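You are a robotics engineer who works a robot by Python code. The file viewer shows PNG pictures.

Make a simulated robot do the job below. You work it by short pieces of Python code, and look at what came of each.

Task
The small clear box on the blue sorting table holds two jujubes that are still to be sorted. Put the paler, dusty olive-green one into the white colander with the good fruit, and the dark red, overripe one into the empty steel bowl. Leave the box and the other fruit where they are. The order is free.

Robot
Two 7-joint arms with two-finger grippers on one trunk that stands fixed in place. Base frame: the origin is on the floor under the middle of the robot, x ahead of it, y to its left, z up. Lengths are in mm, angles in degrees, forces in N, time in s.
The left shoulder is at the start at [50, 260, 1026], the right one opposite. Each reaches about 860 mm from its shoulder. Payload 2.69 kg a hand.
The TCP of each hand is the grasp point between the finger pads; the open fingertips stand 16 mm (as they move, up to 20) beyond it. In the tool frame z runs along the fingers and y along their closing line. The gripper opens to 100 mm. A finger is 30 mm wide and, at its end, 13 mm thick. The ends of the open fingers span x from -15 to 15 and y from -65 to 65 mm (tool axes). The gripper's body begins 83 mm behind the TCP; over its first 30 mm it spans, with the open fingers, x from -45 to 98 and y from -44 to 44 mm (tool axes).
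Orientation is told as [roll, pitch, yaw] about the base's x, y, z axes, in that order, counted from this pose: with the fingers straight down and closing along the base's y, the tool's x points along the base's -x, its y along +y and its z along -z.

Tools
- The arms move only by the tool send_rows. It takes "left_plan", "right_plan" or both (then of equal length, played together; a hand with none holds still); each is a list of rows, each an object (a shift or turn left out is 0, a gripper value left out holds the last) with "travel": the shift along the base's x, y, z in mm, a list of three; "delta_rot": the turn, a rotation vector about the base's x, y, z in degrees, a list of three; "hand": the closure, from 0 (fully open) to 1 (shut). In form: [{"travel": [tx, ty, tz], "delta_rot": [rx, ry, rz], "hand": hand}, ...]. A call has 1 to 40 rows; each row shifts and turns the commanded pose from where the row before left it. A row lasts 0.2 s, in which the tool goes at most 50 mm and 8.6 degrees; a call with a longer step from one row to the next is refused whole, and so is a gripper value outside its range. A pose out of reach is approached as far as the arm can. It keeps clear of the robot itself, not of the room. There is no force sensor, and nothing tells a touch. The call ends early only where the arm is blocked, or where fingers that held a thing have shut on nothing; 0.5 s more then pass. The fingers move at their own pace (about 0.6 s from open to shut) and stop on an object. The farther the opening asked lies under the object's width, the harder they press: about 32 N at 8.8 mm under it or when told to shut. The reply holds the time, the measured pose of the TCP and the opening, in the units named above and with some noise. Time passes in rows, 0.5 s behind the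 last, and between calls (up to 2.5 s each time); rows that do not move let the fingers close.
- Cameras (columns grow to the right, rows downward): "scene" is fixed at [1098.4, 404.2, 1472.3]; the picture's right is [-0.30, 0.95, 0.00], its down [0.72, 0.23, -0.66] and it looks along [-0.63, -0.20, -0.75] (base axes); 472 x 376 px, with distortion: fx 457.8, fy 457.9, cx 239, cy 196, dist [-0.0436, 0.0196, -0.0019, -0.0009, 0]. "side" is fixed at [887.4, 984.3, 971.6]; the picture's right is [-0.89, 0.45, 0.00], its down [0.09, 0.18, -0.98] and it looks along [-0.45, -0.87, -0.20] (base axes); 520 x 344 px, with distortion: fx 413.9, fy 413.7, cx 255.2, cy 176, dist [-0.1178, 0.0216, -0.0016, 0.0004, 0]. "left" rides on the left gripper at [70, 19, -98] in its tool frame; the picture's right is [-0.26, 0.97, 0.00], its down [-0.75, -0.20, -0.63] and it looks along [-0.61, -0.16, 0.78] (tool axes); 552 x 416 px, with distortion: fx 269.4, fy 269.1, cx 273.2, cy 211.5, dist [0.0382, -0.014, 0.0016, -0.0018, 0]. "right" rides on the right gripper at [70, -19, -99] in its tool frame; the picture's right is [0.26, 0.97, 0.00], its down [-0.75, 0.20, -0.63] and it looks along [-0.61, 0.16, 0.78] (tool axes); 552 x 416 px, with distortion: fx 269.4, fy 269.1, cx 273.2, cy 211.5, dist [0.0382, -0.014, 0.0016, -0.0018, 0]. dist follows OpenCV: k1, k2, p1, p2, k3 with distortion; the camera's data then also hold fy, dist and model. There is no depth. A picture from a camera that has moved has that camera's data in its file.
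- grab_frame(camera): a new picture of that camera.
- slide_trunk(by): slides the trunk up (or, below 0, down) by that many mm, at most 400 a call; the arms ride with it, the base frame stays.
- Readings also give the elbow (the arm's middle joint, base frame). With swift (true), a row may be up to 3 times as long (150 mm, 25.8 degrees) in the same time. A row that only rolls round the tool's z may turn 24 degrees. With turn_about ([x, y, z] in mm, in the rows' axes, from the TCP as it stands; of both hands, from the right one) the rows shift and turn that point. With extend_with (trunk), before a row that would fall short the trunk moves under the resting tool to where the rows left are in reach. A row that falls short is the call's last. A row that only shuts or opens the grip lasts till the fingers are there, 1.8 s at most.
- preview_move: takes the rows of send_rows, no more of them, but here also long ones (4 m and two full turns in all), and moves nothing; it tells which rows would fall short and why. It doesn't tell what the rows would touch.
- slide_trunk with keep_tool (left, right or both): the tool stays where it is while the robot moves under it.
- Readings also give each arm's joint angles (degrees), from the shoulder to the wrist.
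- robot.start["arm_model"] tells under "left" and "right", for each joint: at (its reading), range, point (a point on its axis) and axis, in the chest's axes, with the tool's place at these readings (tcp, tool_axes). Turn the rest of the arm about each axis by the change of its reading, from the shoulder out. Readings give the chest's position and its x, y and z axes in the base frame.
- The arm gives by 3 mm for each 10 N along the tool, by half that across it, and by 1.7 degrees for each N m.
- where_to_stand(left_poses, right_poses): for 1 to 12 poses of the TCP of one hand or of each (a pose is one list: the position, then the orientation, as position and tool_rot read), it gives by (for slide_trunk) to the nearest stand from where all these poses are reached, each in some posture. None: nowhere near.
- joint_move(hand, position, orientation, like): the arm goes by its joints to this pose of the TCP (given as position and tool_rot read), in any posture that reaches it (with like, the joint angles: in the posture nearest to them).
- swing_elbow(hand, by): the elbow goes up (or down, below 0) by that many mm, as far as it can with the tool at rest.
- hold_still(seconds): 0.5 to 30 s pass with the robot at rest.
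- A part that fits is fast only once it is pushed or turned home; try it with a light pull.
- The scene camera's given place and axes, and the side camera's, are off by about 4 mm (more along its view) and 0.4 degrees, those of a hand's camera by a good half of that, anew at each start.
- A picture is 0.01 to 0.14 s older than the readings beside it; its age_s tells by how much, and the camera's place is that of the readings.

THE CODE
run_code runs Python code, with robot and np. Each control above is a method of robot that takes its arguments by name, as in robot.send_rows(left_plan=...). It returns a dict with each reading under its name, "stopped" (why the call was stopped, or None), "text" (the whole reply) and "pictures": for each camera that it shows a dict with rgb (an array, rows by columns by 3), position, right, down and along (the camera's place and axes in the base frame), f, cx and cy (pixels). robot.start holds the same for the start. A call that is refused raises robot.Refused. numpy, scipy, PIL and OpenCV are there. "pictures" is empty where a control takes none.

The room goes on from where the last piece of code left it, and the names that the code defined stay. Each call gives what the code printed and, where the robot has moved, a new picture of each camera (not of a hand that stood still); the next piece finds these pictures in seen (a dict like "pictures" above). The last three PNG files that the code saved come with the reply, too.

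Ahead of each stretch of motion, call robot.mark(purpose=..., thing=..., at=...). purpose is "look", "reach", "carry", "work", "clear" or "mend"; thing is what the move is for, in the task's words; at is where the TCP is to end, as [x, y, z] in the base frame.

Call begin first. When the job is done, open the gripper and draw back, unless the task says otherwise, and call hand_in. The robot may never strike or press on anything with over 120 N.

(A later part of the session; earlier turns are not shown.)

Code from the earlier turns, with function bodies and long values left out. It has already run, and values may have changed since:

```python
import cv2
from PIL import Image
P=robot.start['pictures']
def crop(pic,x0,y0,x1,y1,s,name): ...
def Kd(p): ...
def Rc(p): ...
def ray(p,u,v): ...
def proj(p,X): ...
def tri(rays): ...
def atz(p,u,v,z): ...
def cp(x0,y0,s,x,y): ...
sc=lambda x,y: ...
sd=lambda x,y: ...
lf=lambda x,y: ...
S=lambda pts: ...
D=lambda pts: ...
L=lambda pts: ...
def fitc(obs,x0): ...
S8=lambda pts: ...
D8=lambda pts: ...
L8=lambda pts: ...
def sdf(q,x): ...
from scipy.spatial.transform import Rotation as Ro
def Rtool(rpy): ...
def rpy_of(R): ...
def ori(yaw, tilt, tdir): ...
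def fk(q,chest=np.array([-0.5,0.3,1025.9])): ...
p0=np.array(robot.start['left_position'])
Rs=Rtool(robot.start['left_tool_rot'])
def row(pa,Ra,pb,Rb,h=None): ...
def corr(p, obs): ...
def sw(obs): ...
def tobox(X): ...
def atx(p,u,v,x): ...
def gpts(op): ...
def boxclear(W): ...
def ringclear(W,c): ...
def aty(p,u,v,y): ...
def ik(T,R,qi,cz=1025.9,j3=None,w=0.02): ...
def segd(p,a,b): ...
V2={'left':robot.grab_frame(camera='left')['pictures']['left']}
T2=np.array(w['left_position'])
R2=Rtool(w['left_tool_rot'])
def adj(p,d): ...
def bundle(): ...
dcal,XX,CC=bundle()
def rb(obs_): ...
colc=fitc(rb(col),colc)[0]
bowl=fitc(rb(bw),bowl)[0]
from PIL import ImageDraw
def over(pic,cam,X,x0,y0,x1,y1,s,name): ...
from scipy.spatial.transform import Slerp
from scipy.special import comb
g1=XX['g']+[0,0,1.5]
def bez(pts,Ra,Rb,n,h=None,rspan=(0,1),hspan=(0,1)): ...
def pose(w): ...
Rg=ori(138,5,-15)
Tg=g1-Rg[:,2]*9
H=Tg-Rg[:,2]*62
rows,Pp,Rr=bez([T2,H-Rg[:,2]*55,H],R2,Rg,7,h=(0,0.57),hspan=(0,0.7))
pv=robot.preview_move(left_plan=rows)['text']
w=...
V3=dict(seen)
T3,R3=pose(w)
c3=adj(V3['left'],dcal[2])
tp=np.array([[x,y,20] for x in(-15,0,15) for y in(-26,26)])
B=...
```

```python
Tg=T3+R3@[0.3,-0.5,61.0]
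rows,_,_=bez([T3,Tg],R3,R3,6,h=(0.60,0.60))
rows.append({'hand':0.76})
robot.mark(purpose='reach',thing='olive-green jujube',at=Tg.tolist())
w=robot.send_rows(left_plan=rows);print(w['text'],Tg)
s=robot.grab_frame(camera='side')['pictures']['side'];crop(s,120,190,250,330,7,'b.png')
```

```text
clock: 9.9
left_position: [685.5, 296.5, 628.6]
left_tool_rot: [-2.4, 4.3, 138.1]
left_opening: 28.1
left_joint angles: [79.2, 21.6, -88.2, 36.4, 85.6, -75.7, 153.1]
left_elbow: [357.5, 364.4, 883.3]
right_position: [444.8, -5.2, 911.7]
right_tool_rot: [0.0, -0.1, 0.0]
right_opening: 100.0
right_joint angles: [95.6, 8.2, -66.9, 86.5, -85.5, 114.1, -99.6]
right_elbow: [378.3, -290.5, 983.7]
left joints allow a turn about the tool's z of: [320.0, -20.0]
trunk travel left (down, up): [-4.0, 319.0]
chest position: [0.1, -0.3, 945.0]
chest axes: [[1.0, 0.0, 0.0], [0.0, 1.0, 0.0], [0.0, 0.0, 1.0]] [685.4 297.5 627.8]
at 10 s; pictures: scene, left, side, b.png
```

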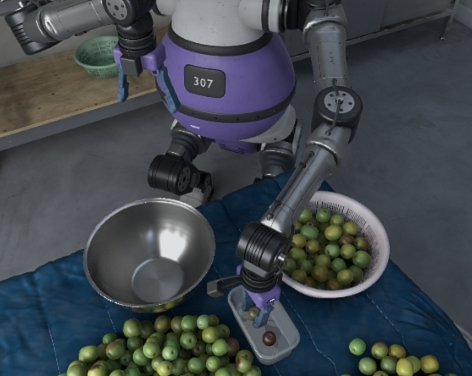

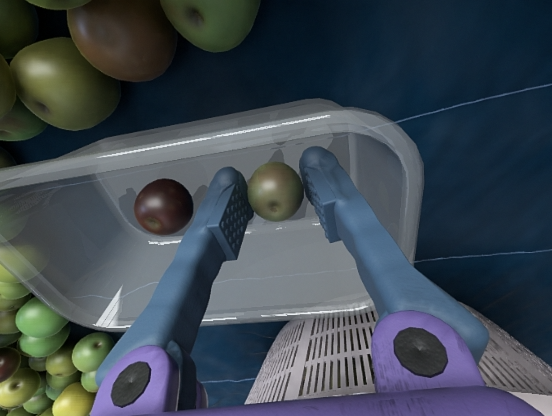

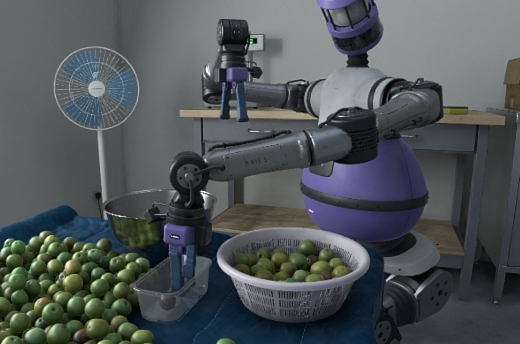

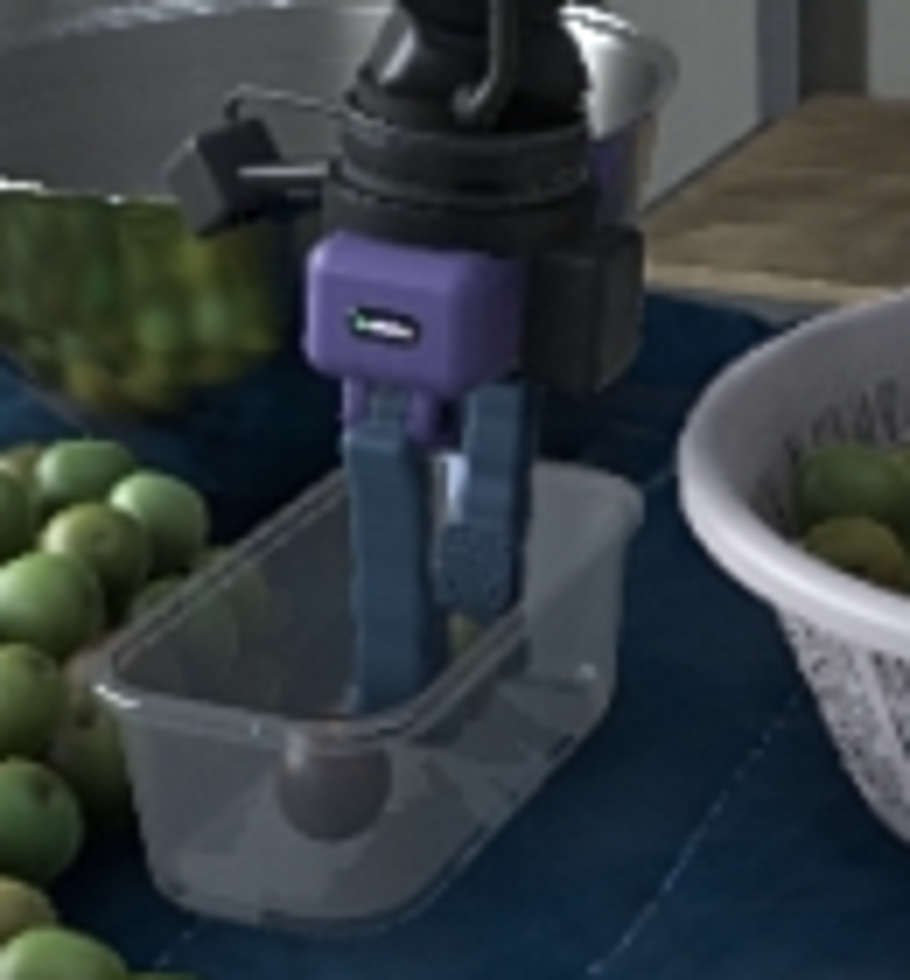

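```python
T4,R4=pose(w)
Tc=np.array([537,376,689.]);Rcl=ori(130,0,0)
rows,Pp,Rr=bez([T4,T4-R4[:,2]*130,T4+[-20,10,160],Tc+[10,-5,105],Tc],R4,Rcl,14,rspan=(0.25,0.9))
F,_=gpts(28);F=np.r_[F,[[0,0,27]],F[-6:]+[0,0,6.5]]
for p,R in zip(Pp,Rr):
    W=p+np.r_[F,B]@R.T;d=np.hypot(np.linalg.norm(W[:,:2]-colc[:2],axis=1)-128,W[:,2]-688)-8
    print(p,'box %.0f col %.0f bowl %.0f'%(boxclear(W).min(),d.min(),ringclear(W,bowl).min()))
pv=robot.preview_move(left_plan=rows)['text'];print(pv)
if 'would fall short' not in pv:
    robot.mark(purpose='carry',thing='olive-green jujube',at=Tc.tolist())
    w=robot.send_rows(left_plan=rows);print(w['text'])
    s=robot.grab_frame(camera='side')['pictures']['side'];crop(s,210,180,380,330,6,'b.png')
```

```text
[685.5 296.5 628.6] box 12 col 19 bowl 14
[684.7 296.7 637.5] box 13 col 25 bowl 16
[683.3 297.1 652.5] box 15 col 38 bowl 28
[681.1 297.9 672.6] box 17 col 39 bowl 46
[677.4 299.5 696.5] box 20 col 38 bowl 63
[670.5 303.  722.6] box 38 col 33 bowl 68
[657.3 310.1 747.7] box 58 col 36 bowl 77
[635.5 322.2 764.6] box 74 col 45 bowl 94
[609.4 336.6 768.8] box 85 col 47 bowl 115
[584.4 350.4 762.3] box 94 col 54 bowl 134
[563.9 361.6 748.3] box 99 col 55 bowl 136
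[549.7 369.3 730.3] box 99 col 56 bowl 127
[541.7 373.5 712.4] box 99 col 58 bowl 119
[538.2 375.4 697.9] box 98 col 61 bowl 112
[537. 376. 689.] box -121 col 62 bowl 109
every row is in reach
clock: 13.2
left_position: [539.0, 376.6, 690.3]
left_tool_rot: [0.4, -0.1, 130.4]
left_opening: 28.1
left_joint angles: [83.0, 55.3, -88.6, 85.3, 86.6, -85.5, 160.3]
left_elbow: [253.8, 518.2, 925.6]
right_position: [444.8, -5.3, 911.7]
right_tool_rot: [0.0, -0.1, 0.0]
right_opening: 100.0
right_joint angles: [95.5, 8.2, -67.0, 86.5, -85.6, 114.0, -99.6]
right_elbow: [378.3, -290.5, 983.7]
left joints allow a turn about the tool's z of: [330.0, -10.0]
trunk travel left (down, up): [-4.0, 319.0]
chest position: [-0.4, -0.1, 946.6]
chest axes: [[1.0, 0.0, 0.0], [0.0, 1.0, 0.0001], [0.0, -0.0001, 1.0]]
at 13 s; pictures: scene, left, side, b.png
```

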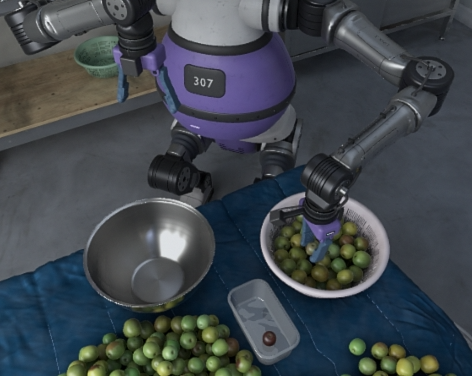

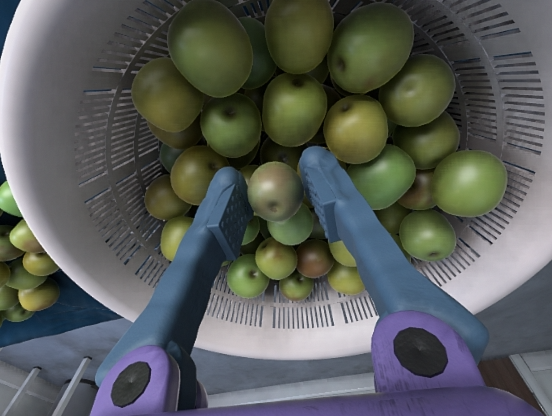

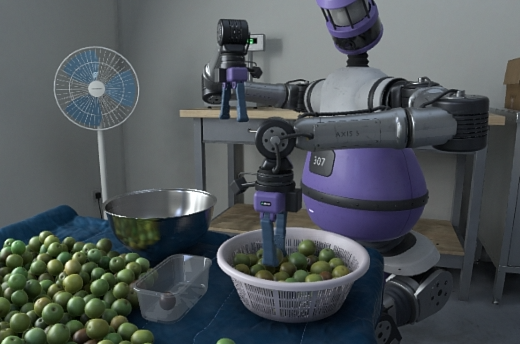

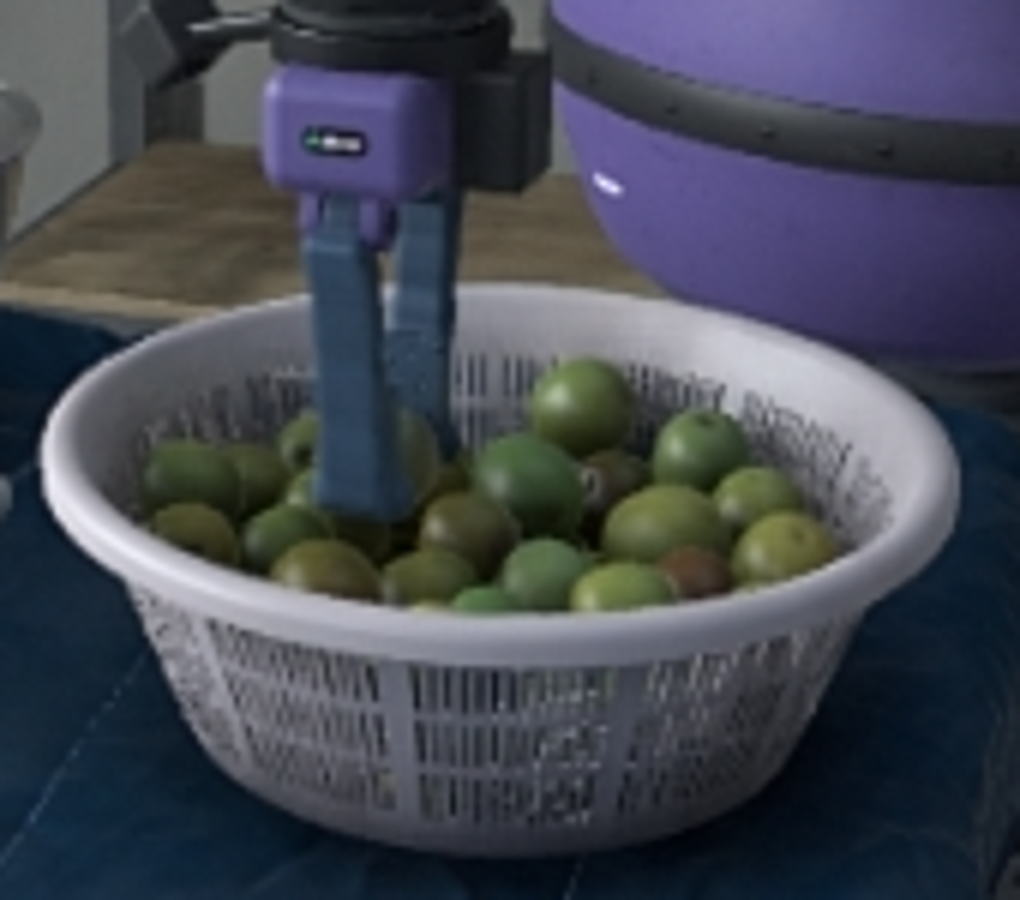

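```python
T5,R5=pose(w)
r1=XX['r']+[0,0,0.5];floor=602.3
tips=np.array([[x,y,13.5] for x in(-9,9) for y in(-27,27)])
F,_=gpts(40)
for yaw in(137,):
 for td in(-25,-15,-5):
  for t in(13,15,17,19):
    R=ori(yaw,t,td)
    for dz in np.arange(6,20,0.5):
        T=r1-R@[-3,0,dz]
        if (T+tips@R.T)[:,2].min()-6.5>floor+2:break
    Hh=T-R[:,2]*62
    pv=robot.preview_move(left_plan=[row(T5,R5,T5+[0,0,60],R5),row(T5+[0,0,60],R5,Hh,R),row(Hh,R,T,R)])['text']
    print(yaw,td,t,'dz',dz,'reach %.0f fing %.1f col %.0f'%(np.linalg.norm(T-205*R[:,2]-[50,260,945.5]),boxclear(T+F@R.T).min(),ringclear(T+B@R.T,colc+[0,0,6,0]).min()),pv[:150])
```

```text
137 -25 13 dz 10.5 reach 654 fing 7.2 col 23 every row is in reach
137 -25 15 dz 10.5 reach 648 fing 7.2 col 20 every row is in reach
137 -25 17 dz 11.0 reach 642 fing 7.3 col 18 every row is in reach
137 -25 19 dz 11.5 reach 637 fing 7.4 col 15 every row is in reach
137 -15 13 dz 11.0 reach 650 fing 7.6 col 23 every row is in reach
137 -15 15 dz 12.0 reach 643 fing 7.9 col 20 every row is in reach
137 -15 17 dz 12.5 reach 636 fing 8.1 col 16 every row is in reach
137 -15 19 dz 13.0 reach 630 fing 8.3 col 14 every row is in reach
137 -5 13 dz 12.0 reach 647 fing 8.1 col 23 every row is in reach
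137 -5 15 dz 12.5 reach 640 fing 8.4 col 20 every row is in reach
137 -5 17 dz 13.5 reach 633 fing 8.8 col 17 every row is in reach
137 -5 19 dz 14.0 reach 626 fing 9.1 col 14 every row is in reach
at 13 s; pictures: scene, side
```

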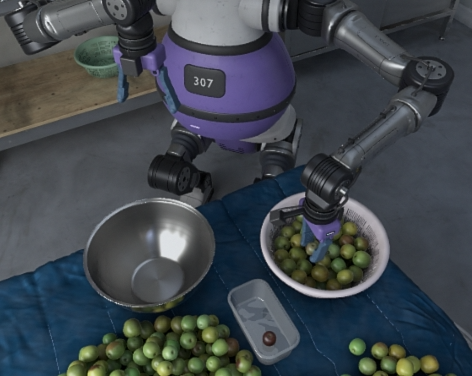

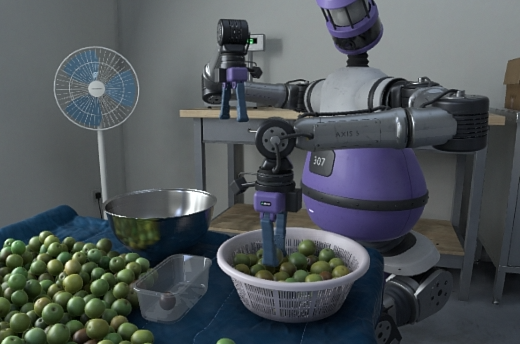

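```python
Rr_=ori(137,18,-24);Tr=r1-Rr_@[-2.5,0,11];Hr=Tr-Rr_[:,2]*64
robot.mark(purpose='clear',thing='olive-green jujube',at=(T5+[-1,0,-4]).tolist())
w=robot.send_rows(left_plan=[{'travel':[-1,0,-4]},{'hand':0.60}]);print(w['left_position'],w['left_opening'],w['stopped'])
s=robot.grab_frame(camera='left')['pictures']['left'];crop(s,100,40,460,320,3,'a.png')
T6,R6=pose(w)
rows,Pp,Rq=bez([T6,T6+[0,0,95],Hr-Rr_[:,2]*95,Hr],R6,Rr_,11,rspan=(0.12,0.9))
F2=np.r_[F,F[-6:]+[0,0,6.5],F[78:84]+[0,0,6.5]];ok=True
for p,R in zip(Pp,Rq):
    W=p+np.r_[F2,B]@R.T;d=np.hypot(np.linalg.norm(W[:,:2]-colc[:2],axis=1)-128,W[:,2]-688)-8
    print(p,'box %.0f col %.0f'%(boxclear(W).min(),d.min()));ok&=d.min()>18
pv=robot.preview_move(left_plan=rows)['text'];print(pv)
if ok and 'would fall short' not in pv and w['left_opening']>36:
    robot.mark(purpose='reach',thing='dark red jujube',at=Tr.tolist())
    w=robot.send_rows(left_plan=rows);print(w['text'],Hr)
```

```text
[537.3, 377.4, 685.4] 40.0 None
[537.3 377.4 685.4] box 98 col 58
[537.8 377.3 695.2] box 98 col 58
[541.7 376.8 712. ] box 98 col 55
[553.1 375.3 731.7] box 98 col 48
[574.4 372.3 748.1] box 95 col 43
[602.4 368.2 756.3] box 87 col 43
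[632.4 363.4 755.2] box 75 col 38
[660.  358.6 746. ] box 61 col 25
[682.1 354.2 730.9] box 41 col 22
[696.8 350.6 713.7] box 23 col 31
[704.8 348.2 698.6] box 14 col 34
[708.  346.9 689.4] box 12 col 34
every row is in reach
clock: 16.7
left_position: [705.8, 344.8, 689.6]
left_tool_rot: [-6.1, 17.0, 136.0]
left_opening: 40.0
left_joint angles: [81.1, 33.6, -82.2, 47.4, 85.9, -69.3, 149.7]
left_elbow: [331.7, 427.0, 902.9]
right_position: [444.8, -5.3, 911.7]
right_tool_rot: [0.0, -0.1, 0.0]
right_opening: 100.0
right_joint angles: [95.7, 8.1, -66.9, 86.4, -85.5, 114.1, -99.7]
right_elbow: [377.0, -288.8, 983.7]
left joints allow a turn about the tool's z of: [320.0, -20.0]
trunk travel left (down, up): [-4.0, 319.0]
chest position: [1.3, -0.6, 945.7]
chest axes: [[1.0, 0.0, 0.0], [0.0, 1.0, 0.0], [0.0, 0.0, 1.0]] [708.  346.9 689.4]
at 17 s; pictures: scene, left, side, a.png
```

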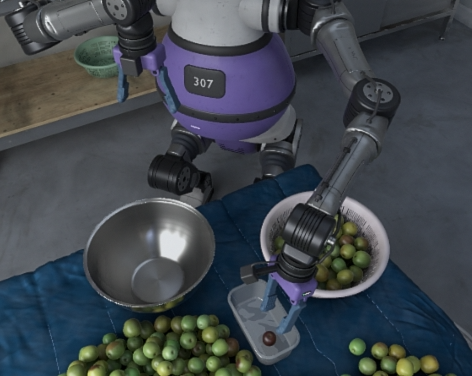

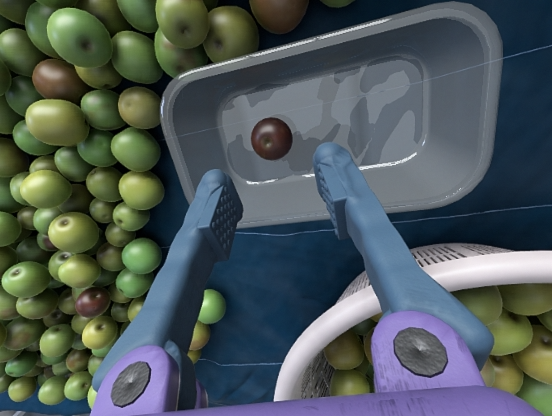

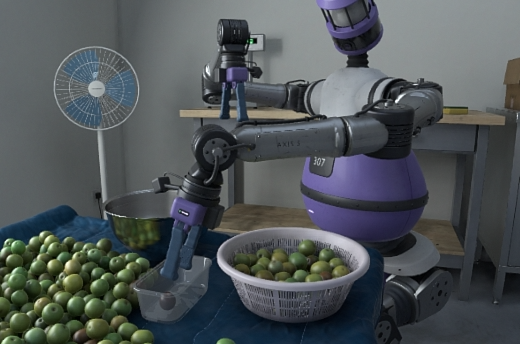

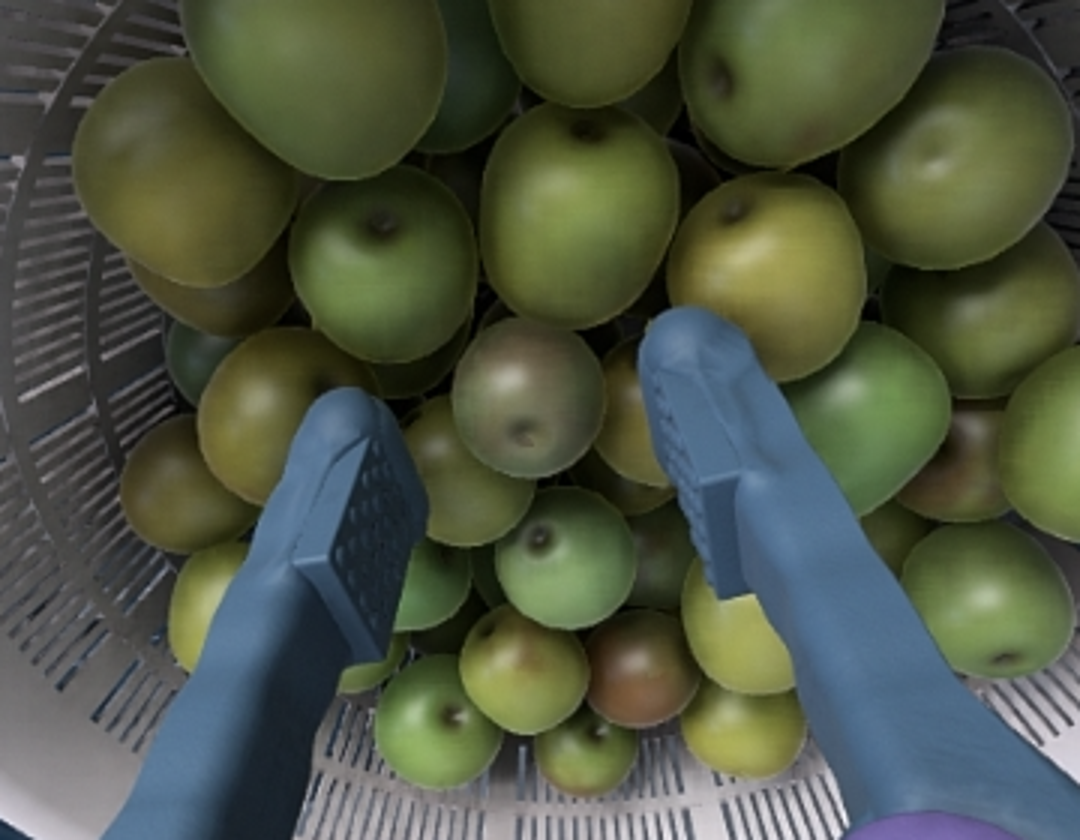

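```python
V7=dict(seen);T7,R7=pose(w);c7=adj(V7['left'],dcal[2])
over(V7['left'],c7,[XX['r']],170,70,380,250,5,'a.png')
print(R7.T@(XX['r']-T7),rpy_of(Rr_))
gf=robot.grab_frame(camera='left');print(gf['text'][:300])
```

```text
[-2.6 -2.9 76. ] [ -6.   17.  136.1]
taken
at 17 s; pictures: a.png
```

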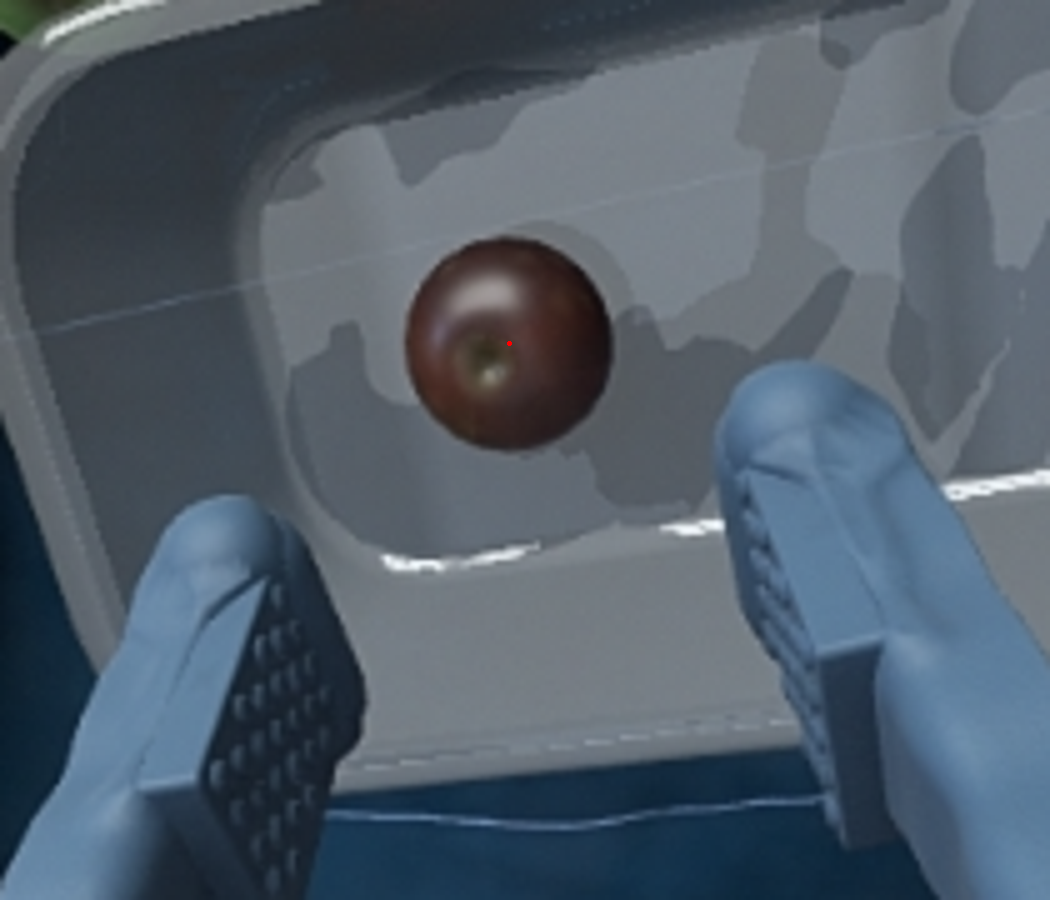

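```python
st=np.array([706.1,345.0,689.4])
rows,_,_=bez([st,Tr-Rr_[:,2]*35,Tr],R7,Rr_,6)
rows.append({'hand':0.76})
robot.mark(purpose='reach',thing='dark red jujube',at=Tr.tolist())
w=robot.send_rows(left_plan=rows);print(w['text'],Tr)
s=robot.grab_frame(camera='side')['pictures']['side'];crop(s,120,190,250,330,7,'b.png')
s=robot.grab_frame(camera='left')['pictures']['left'];crop(s,170,110,380,280,5,'a.png')
```

```text
clock: 18.8
left_position: [725.9, 338.9, 629.6]
left_tool_rot: [-6.1, 17.0, 136.0]
left_opening: 26.9
left_joint angles: [76.4, 23.8, -80.1, 29.7, 86.2, -64.2, 140.7]
left_elbow: [349.3, 372.2, 875.5]
right_position: [444.8, -5.2, 911.7]
right_tool_rot: [0.0, -0.1, 0.0]
right_opening: 100.0
right_joint angles: [95.7, 8.1, -66.9, 86.4, -85.5, 114.1, -99.7]
right_elbow: [377.0, -288.8, 983.7]
left joints allow a turn about the tool's z of: [310.0, -30.0]
trunk travel left (down, up): [-4.0, 319.0]
chest position: [1.3, -0.6, 945.7]
chest axes: [[1.0, 0.0, 0.0], [0.0, 1.0, 0.0], [0.0, 0.0, 1.0]] [726.1 338.8 628.6]
at 19 s; pictures: scene, left, side, b.png, a.png
```

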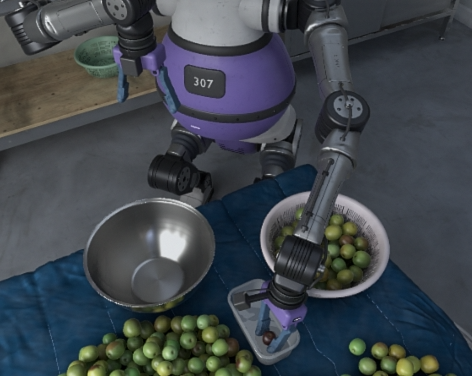

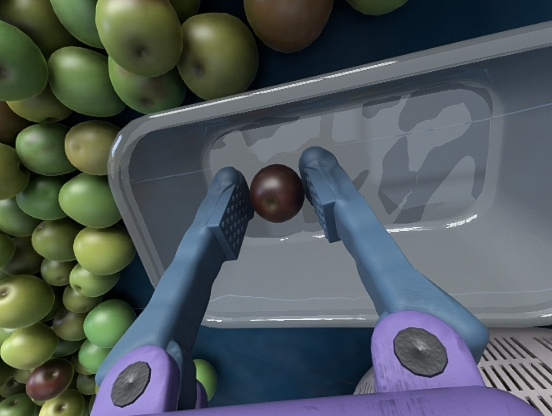

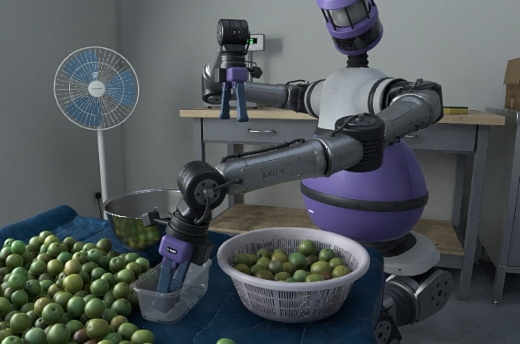

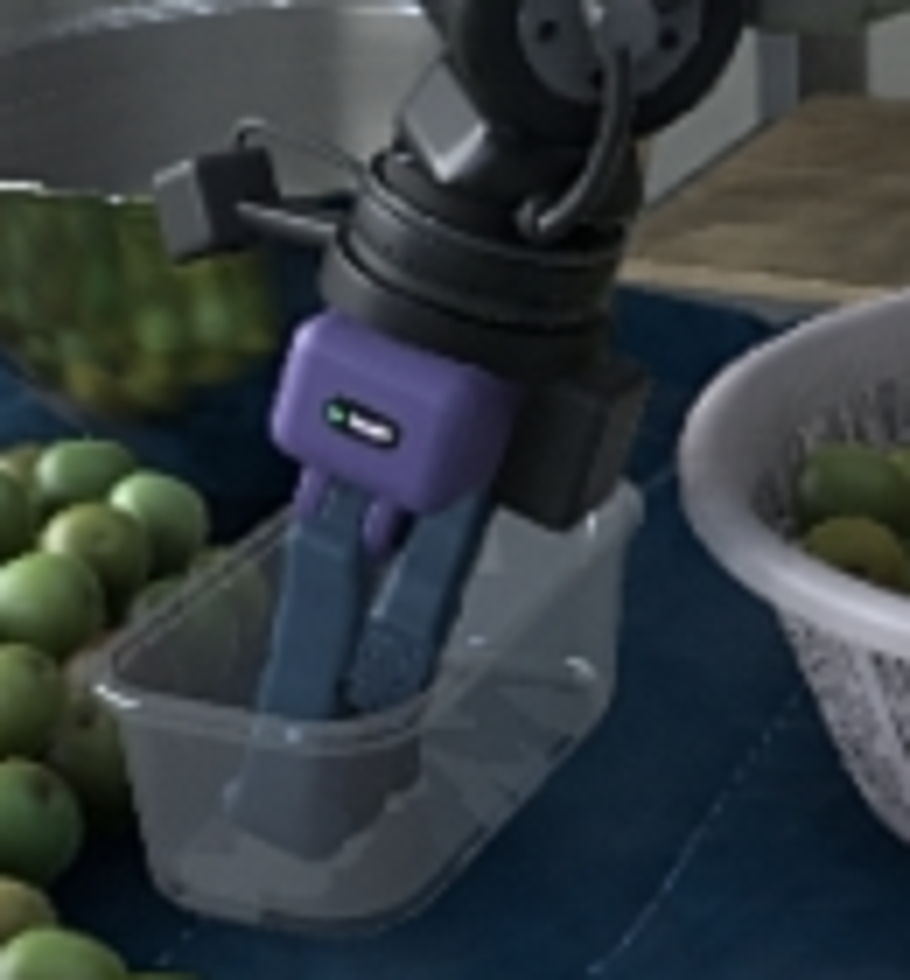

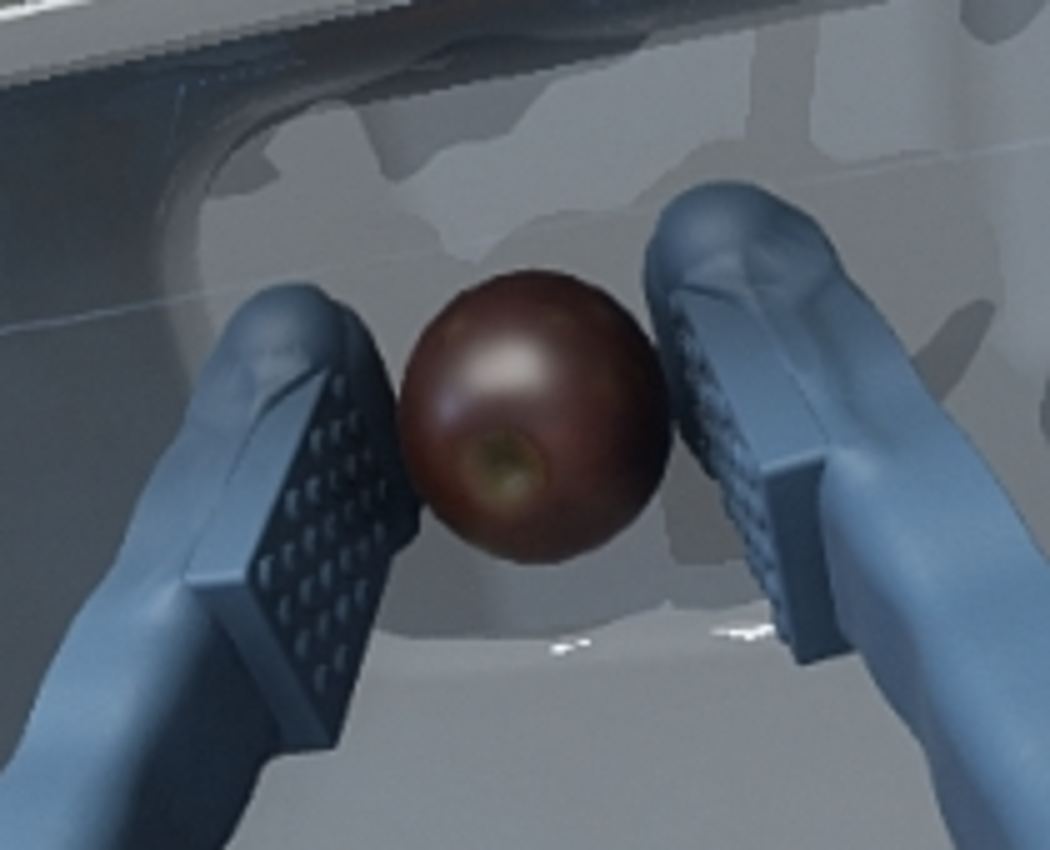

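```python
print('bowl floor',tri([ray(CC['sc'],*cp(70,170,3,263,333)),(np.r_[bowl[:2],0],np.array([0,0,1.]))]))
T8,R8=pose(w)
Rb=ori(120,8,-25);Tb=np.array([660,76,636.])
c=[T8,T8-R8[:,2]*110,T8+[-25,0,190],np.array([675,210,800]),Tb+[-5,10,215],Tb+[-5,3,130],Tb]
rows,Pp,Rq=bez(c,R8,Rb,19,rspan=(0.12,0.7))
F,_=gpts(28);F2=np.r_[F,[[0,0,27]],F[-6:]+[0,0,6.5],F[78:84]+[0,0,6.5]];ok=True
for p,R in zip(Pp,Rq):
    W=p+np.r_[F2,B]@R.T
    d=np.hypot(np.linalg.norm(W[:,:2]-colc[:2],axis=1)-128,W[:,2]-688)-8
    e=np.hypot(np.linalg.norm(W[:,:2]-bowl[:2],axis=1)-126,W[:,2]-723)-5
    print(p,'box %.0f col %.0f bowl %.0f'%(boxclear(W).min(),d.min(),e.min()));ok&=d.min()>10 and e.min()>22
pv=robot.preview_move(left_plan=rows)['text'];print(pv)
if ok and 'would fall short' not in pv:
    robot.mark(purpose='carry',thing='dark red jujube',at=Tb.tolist())
    w=robot.send_rows(left_plan=rows);print(w['text'])
```

```text
bowl floor (array([665. ,  71.2, 598.5]), [2.3, 2.3])
[725.9 338.9 629.6] box 12 col 16 bowl 69
[723.2 340.  639. ] box 13 col 17 bowl 72
[719.3 341.4 653.9] box 14 col 26 bowl 78
[714.6 342.1 673.9] box 16 col 38 bowl 89
[709.5 340.5 698.2] box 22 col 42 bowl 103
[704.1 333.7 725.3] box 41 col 49 bowl 101
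[698.4 318.4 752.2] box 67 col 60 bowl 85
[692.3 293.7 774.5] box 89 col 80 bowl 67
[686.  262.4 790.2] box 100 col 101 bowl 53
[679.6 227.6 799.7] box 110 col 122 bowl 50
[673.4 191.4 803.2] box 122 col 143 bowl 49
[667.4 155.5 799.8] box 130 col 164 bowl 54
[662.4 122.9 786.9] box 138 col 180 bowl 61
[659.2  99.1 763.2] box 140 col 190 bowl 70
[658.   86.3 734.5] box 138 col 195 bowl 79
[658.   80.4 706.5] box 136 col 184 bowl 75
[658.5  77.9 681.8] box -197 col 175 bowl 59
[659.1  76.8 661.3] box -201 col 169 bowl 42
[659.6  76.2 645.8] box -204 col 165 bowl 31
[660.  76. 636.] box -205 col 164 bowl 26
every row is in reach
clock: 23.0
left_position: [663.1, 75.3, 633.8]
left_tool_rot: [-4.7, 6.4, 119.9]
left_opening: 26.9
left_joint angles: [79.4, 4.6, -89.7, 42.3, 81.2, -74.2, 158.7]
left_elbow: [374.9, 268.2, 883.0]
right_position: [444.8, -5.2, 911.7]
right_tool_rot: [0.0, -0.1, 0.0]
right_opening: 100.0
right_joint angles: [95.6, 8.1, -66.9, 86.4, -85.5, 114.1, -99.7]
right_elbow: [377.0, -288.8, 983.7]
left joints allow a turn about the tool's z of: [330.0, -10.0]
trunk travel left (down, up): [-4.0, 319.0]
chest position: [1.4, -0.6, 946.1]
chest axes: [[1.0, 0.0, -0.0001], [0.0, 1.0, 0.0], [0.0001, 0.0, 1.0]]
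at 23 s; pictures: scene, left, side
```

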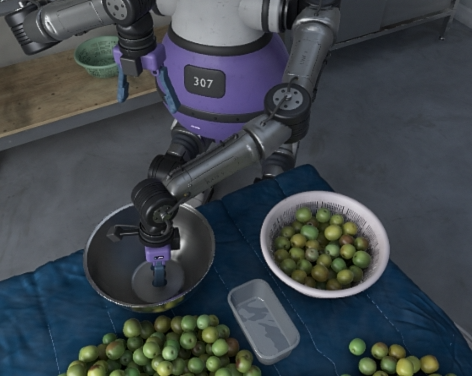

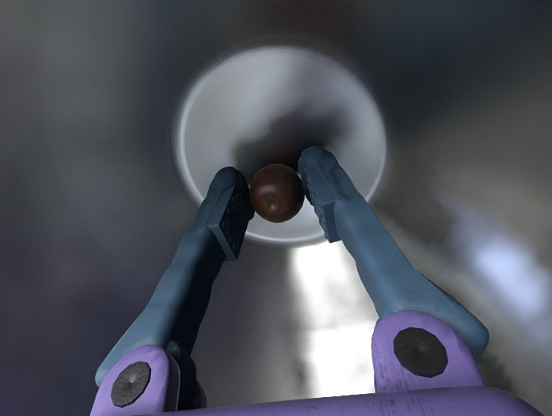

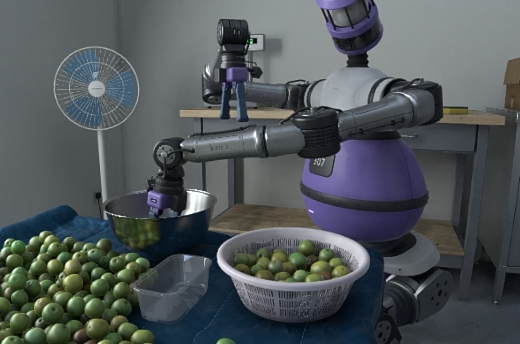

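```python
T9,R9=pose(w)
robot.mark(purpose='carry',thing='dark red jujube',at=(T9+[0,0,-4.5]).tolist())
w=robot.send_rows(left_plan=[{'travel':[0,0,-4.5]},{'hand':0.55}]);print(w['left_position'],w['left_opening'],w['stopped'])
Ta,Ra=pose(w);Te=Ta-Ra[:,2]*185
rows,_,_=bez([Ta,Te],Ra,Ra,7,h=(0.55,0.0),hspan=(0.05,0.8))
pv=robot.preview_move(left_plan=rows)['text'];print(pv)
if 'would fall short' not in pv:
    robot.mark(purpose='clear',thing='dark red jujube',at=Te.tolist())
    w=robot.send_rows(left_plan=rows);print(w['text'])
s=robot.grab_frame(camera='scene')['pictures']['scene'];crop(s,70,170,410,376,3,'a.png')
d=np.abs(cv2.GaussianBlur(s['rgb'].astype(np.float32),(3,3),0)-cv2.GaussianBlur(P['scene']['rgb'].astype(np.float32),(3,3),0))
crop({'rgb':np.clip(d*4,0,255)},70,170,410,376,3,'b.png')
```

```text
[662.7, 76.0, 629.0] 45.4 None
every row is in reach
clock: 25.5
left_position: [639.0, 85.6, 813.9]
left_tool_rot: [-4.8, 6.7, 119.9]
left_opening: 98.3
left_joint angles: [95.4, 12.3, -85.9, 57.5, 88.7, -89.5, 165.5]
left_elbow: [376.6, 311.9, 975.1]
right_position: [444.7, -5.2, 911.9]
right_tool_rot: [0.0, -0.1, 0.0]
right_opening: 100.0
right_joint angles: [95.8, 8.1, -66.8, 86.3, -85.4, 114.2, -99.7]
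right_elbow: [378.5, -286.0, 986.9]
left joints allow a turn about the tool's z of: [330.0, 0.0]
trunk travel left (down, up): [-4.0, 319.0]
chest position: [-0.5, -1.0, 942.9]
chest axes: [[1.0, 0.0, 0.0001], [0.0, 1.0, 0.0], [-0.0001, 0.0, 1.0]]
at 25 s; pictures: scene, left, side, a.png, b.png
```

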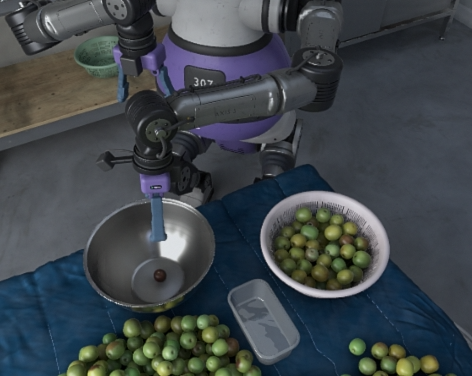

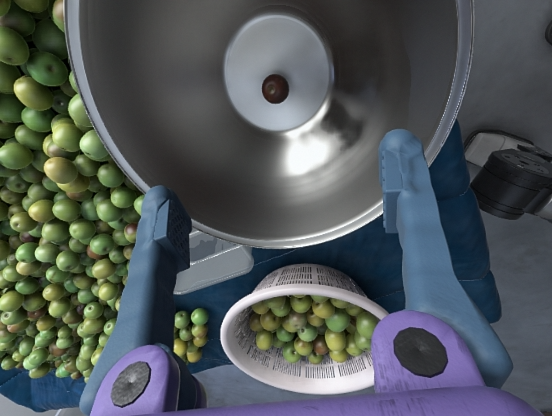

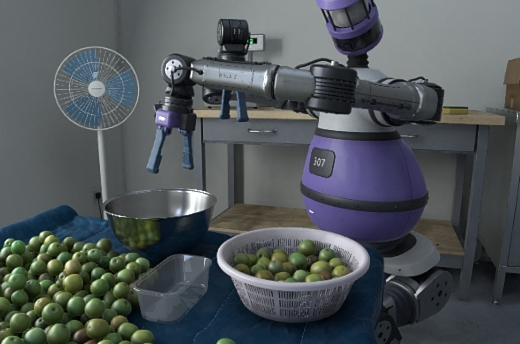

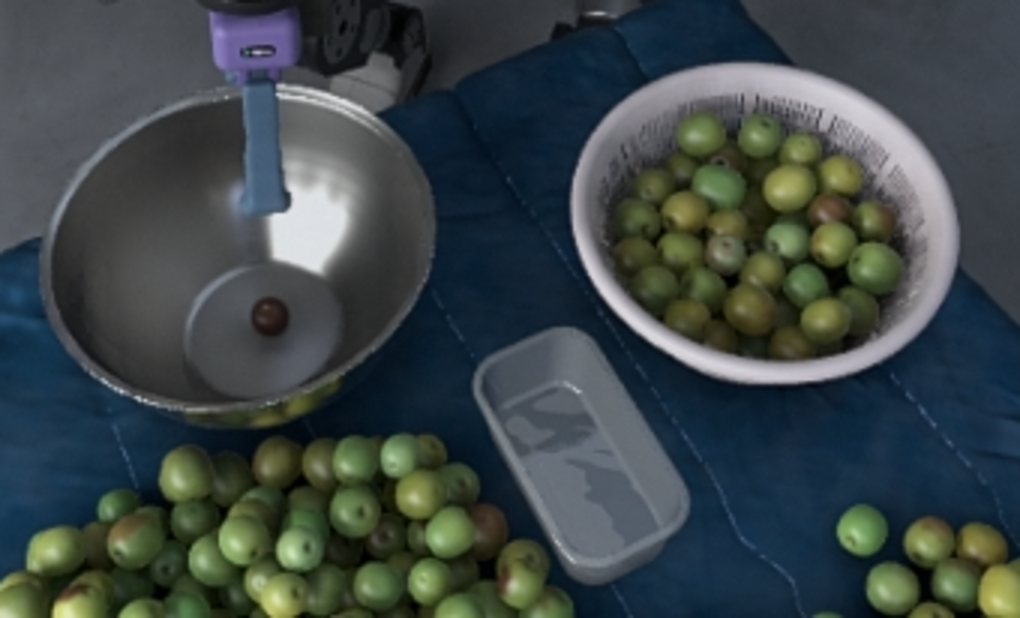

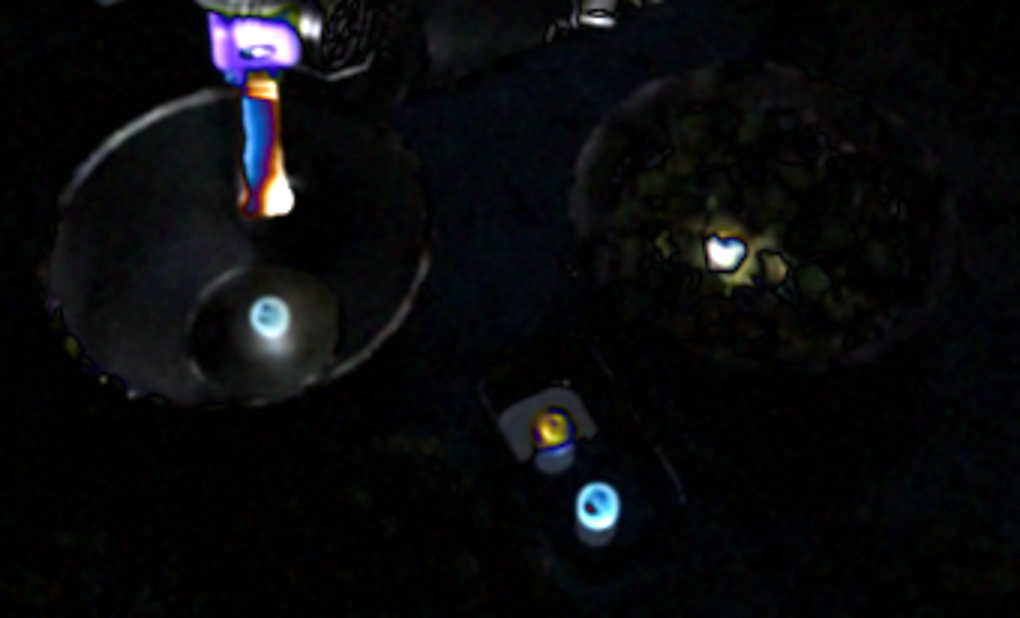

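Request:
hand_in()

```text
Handed in.
```

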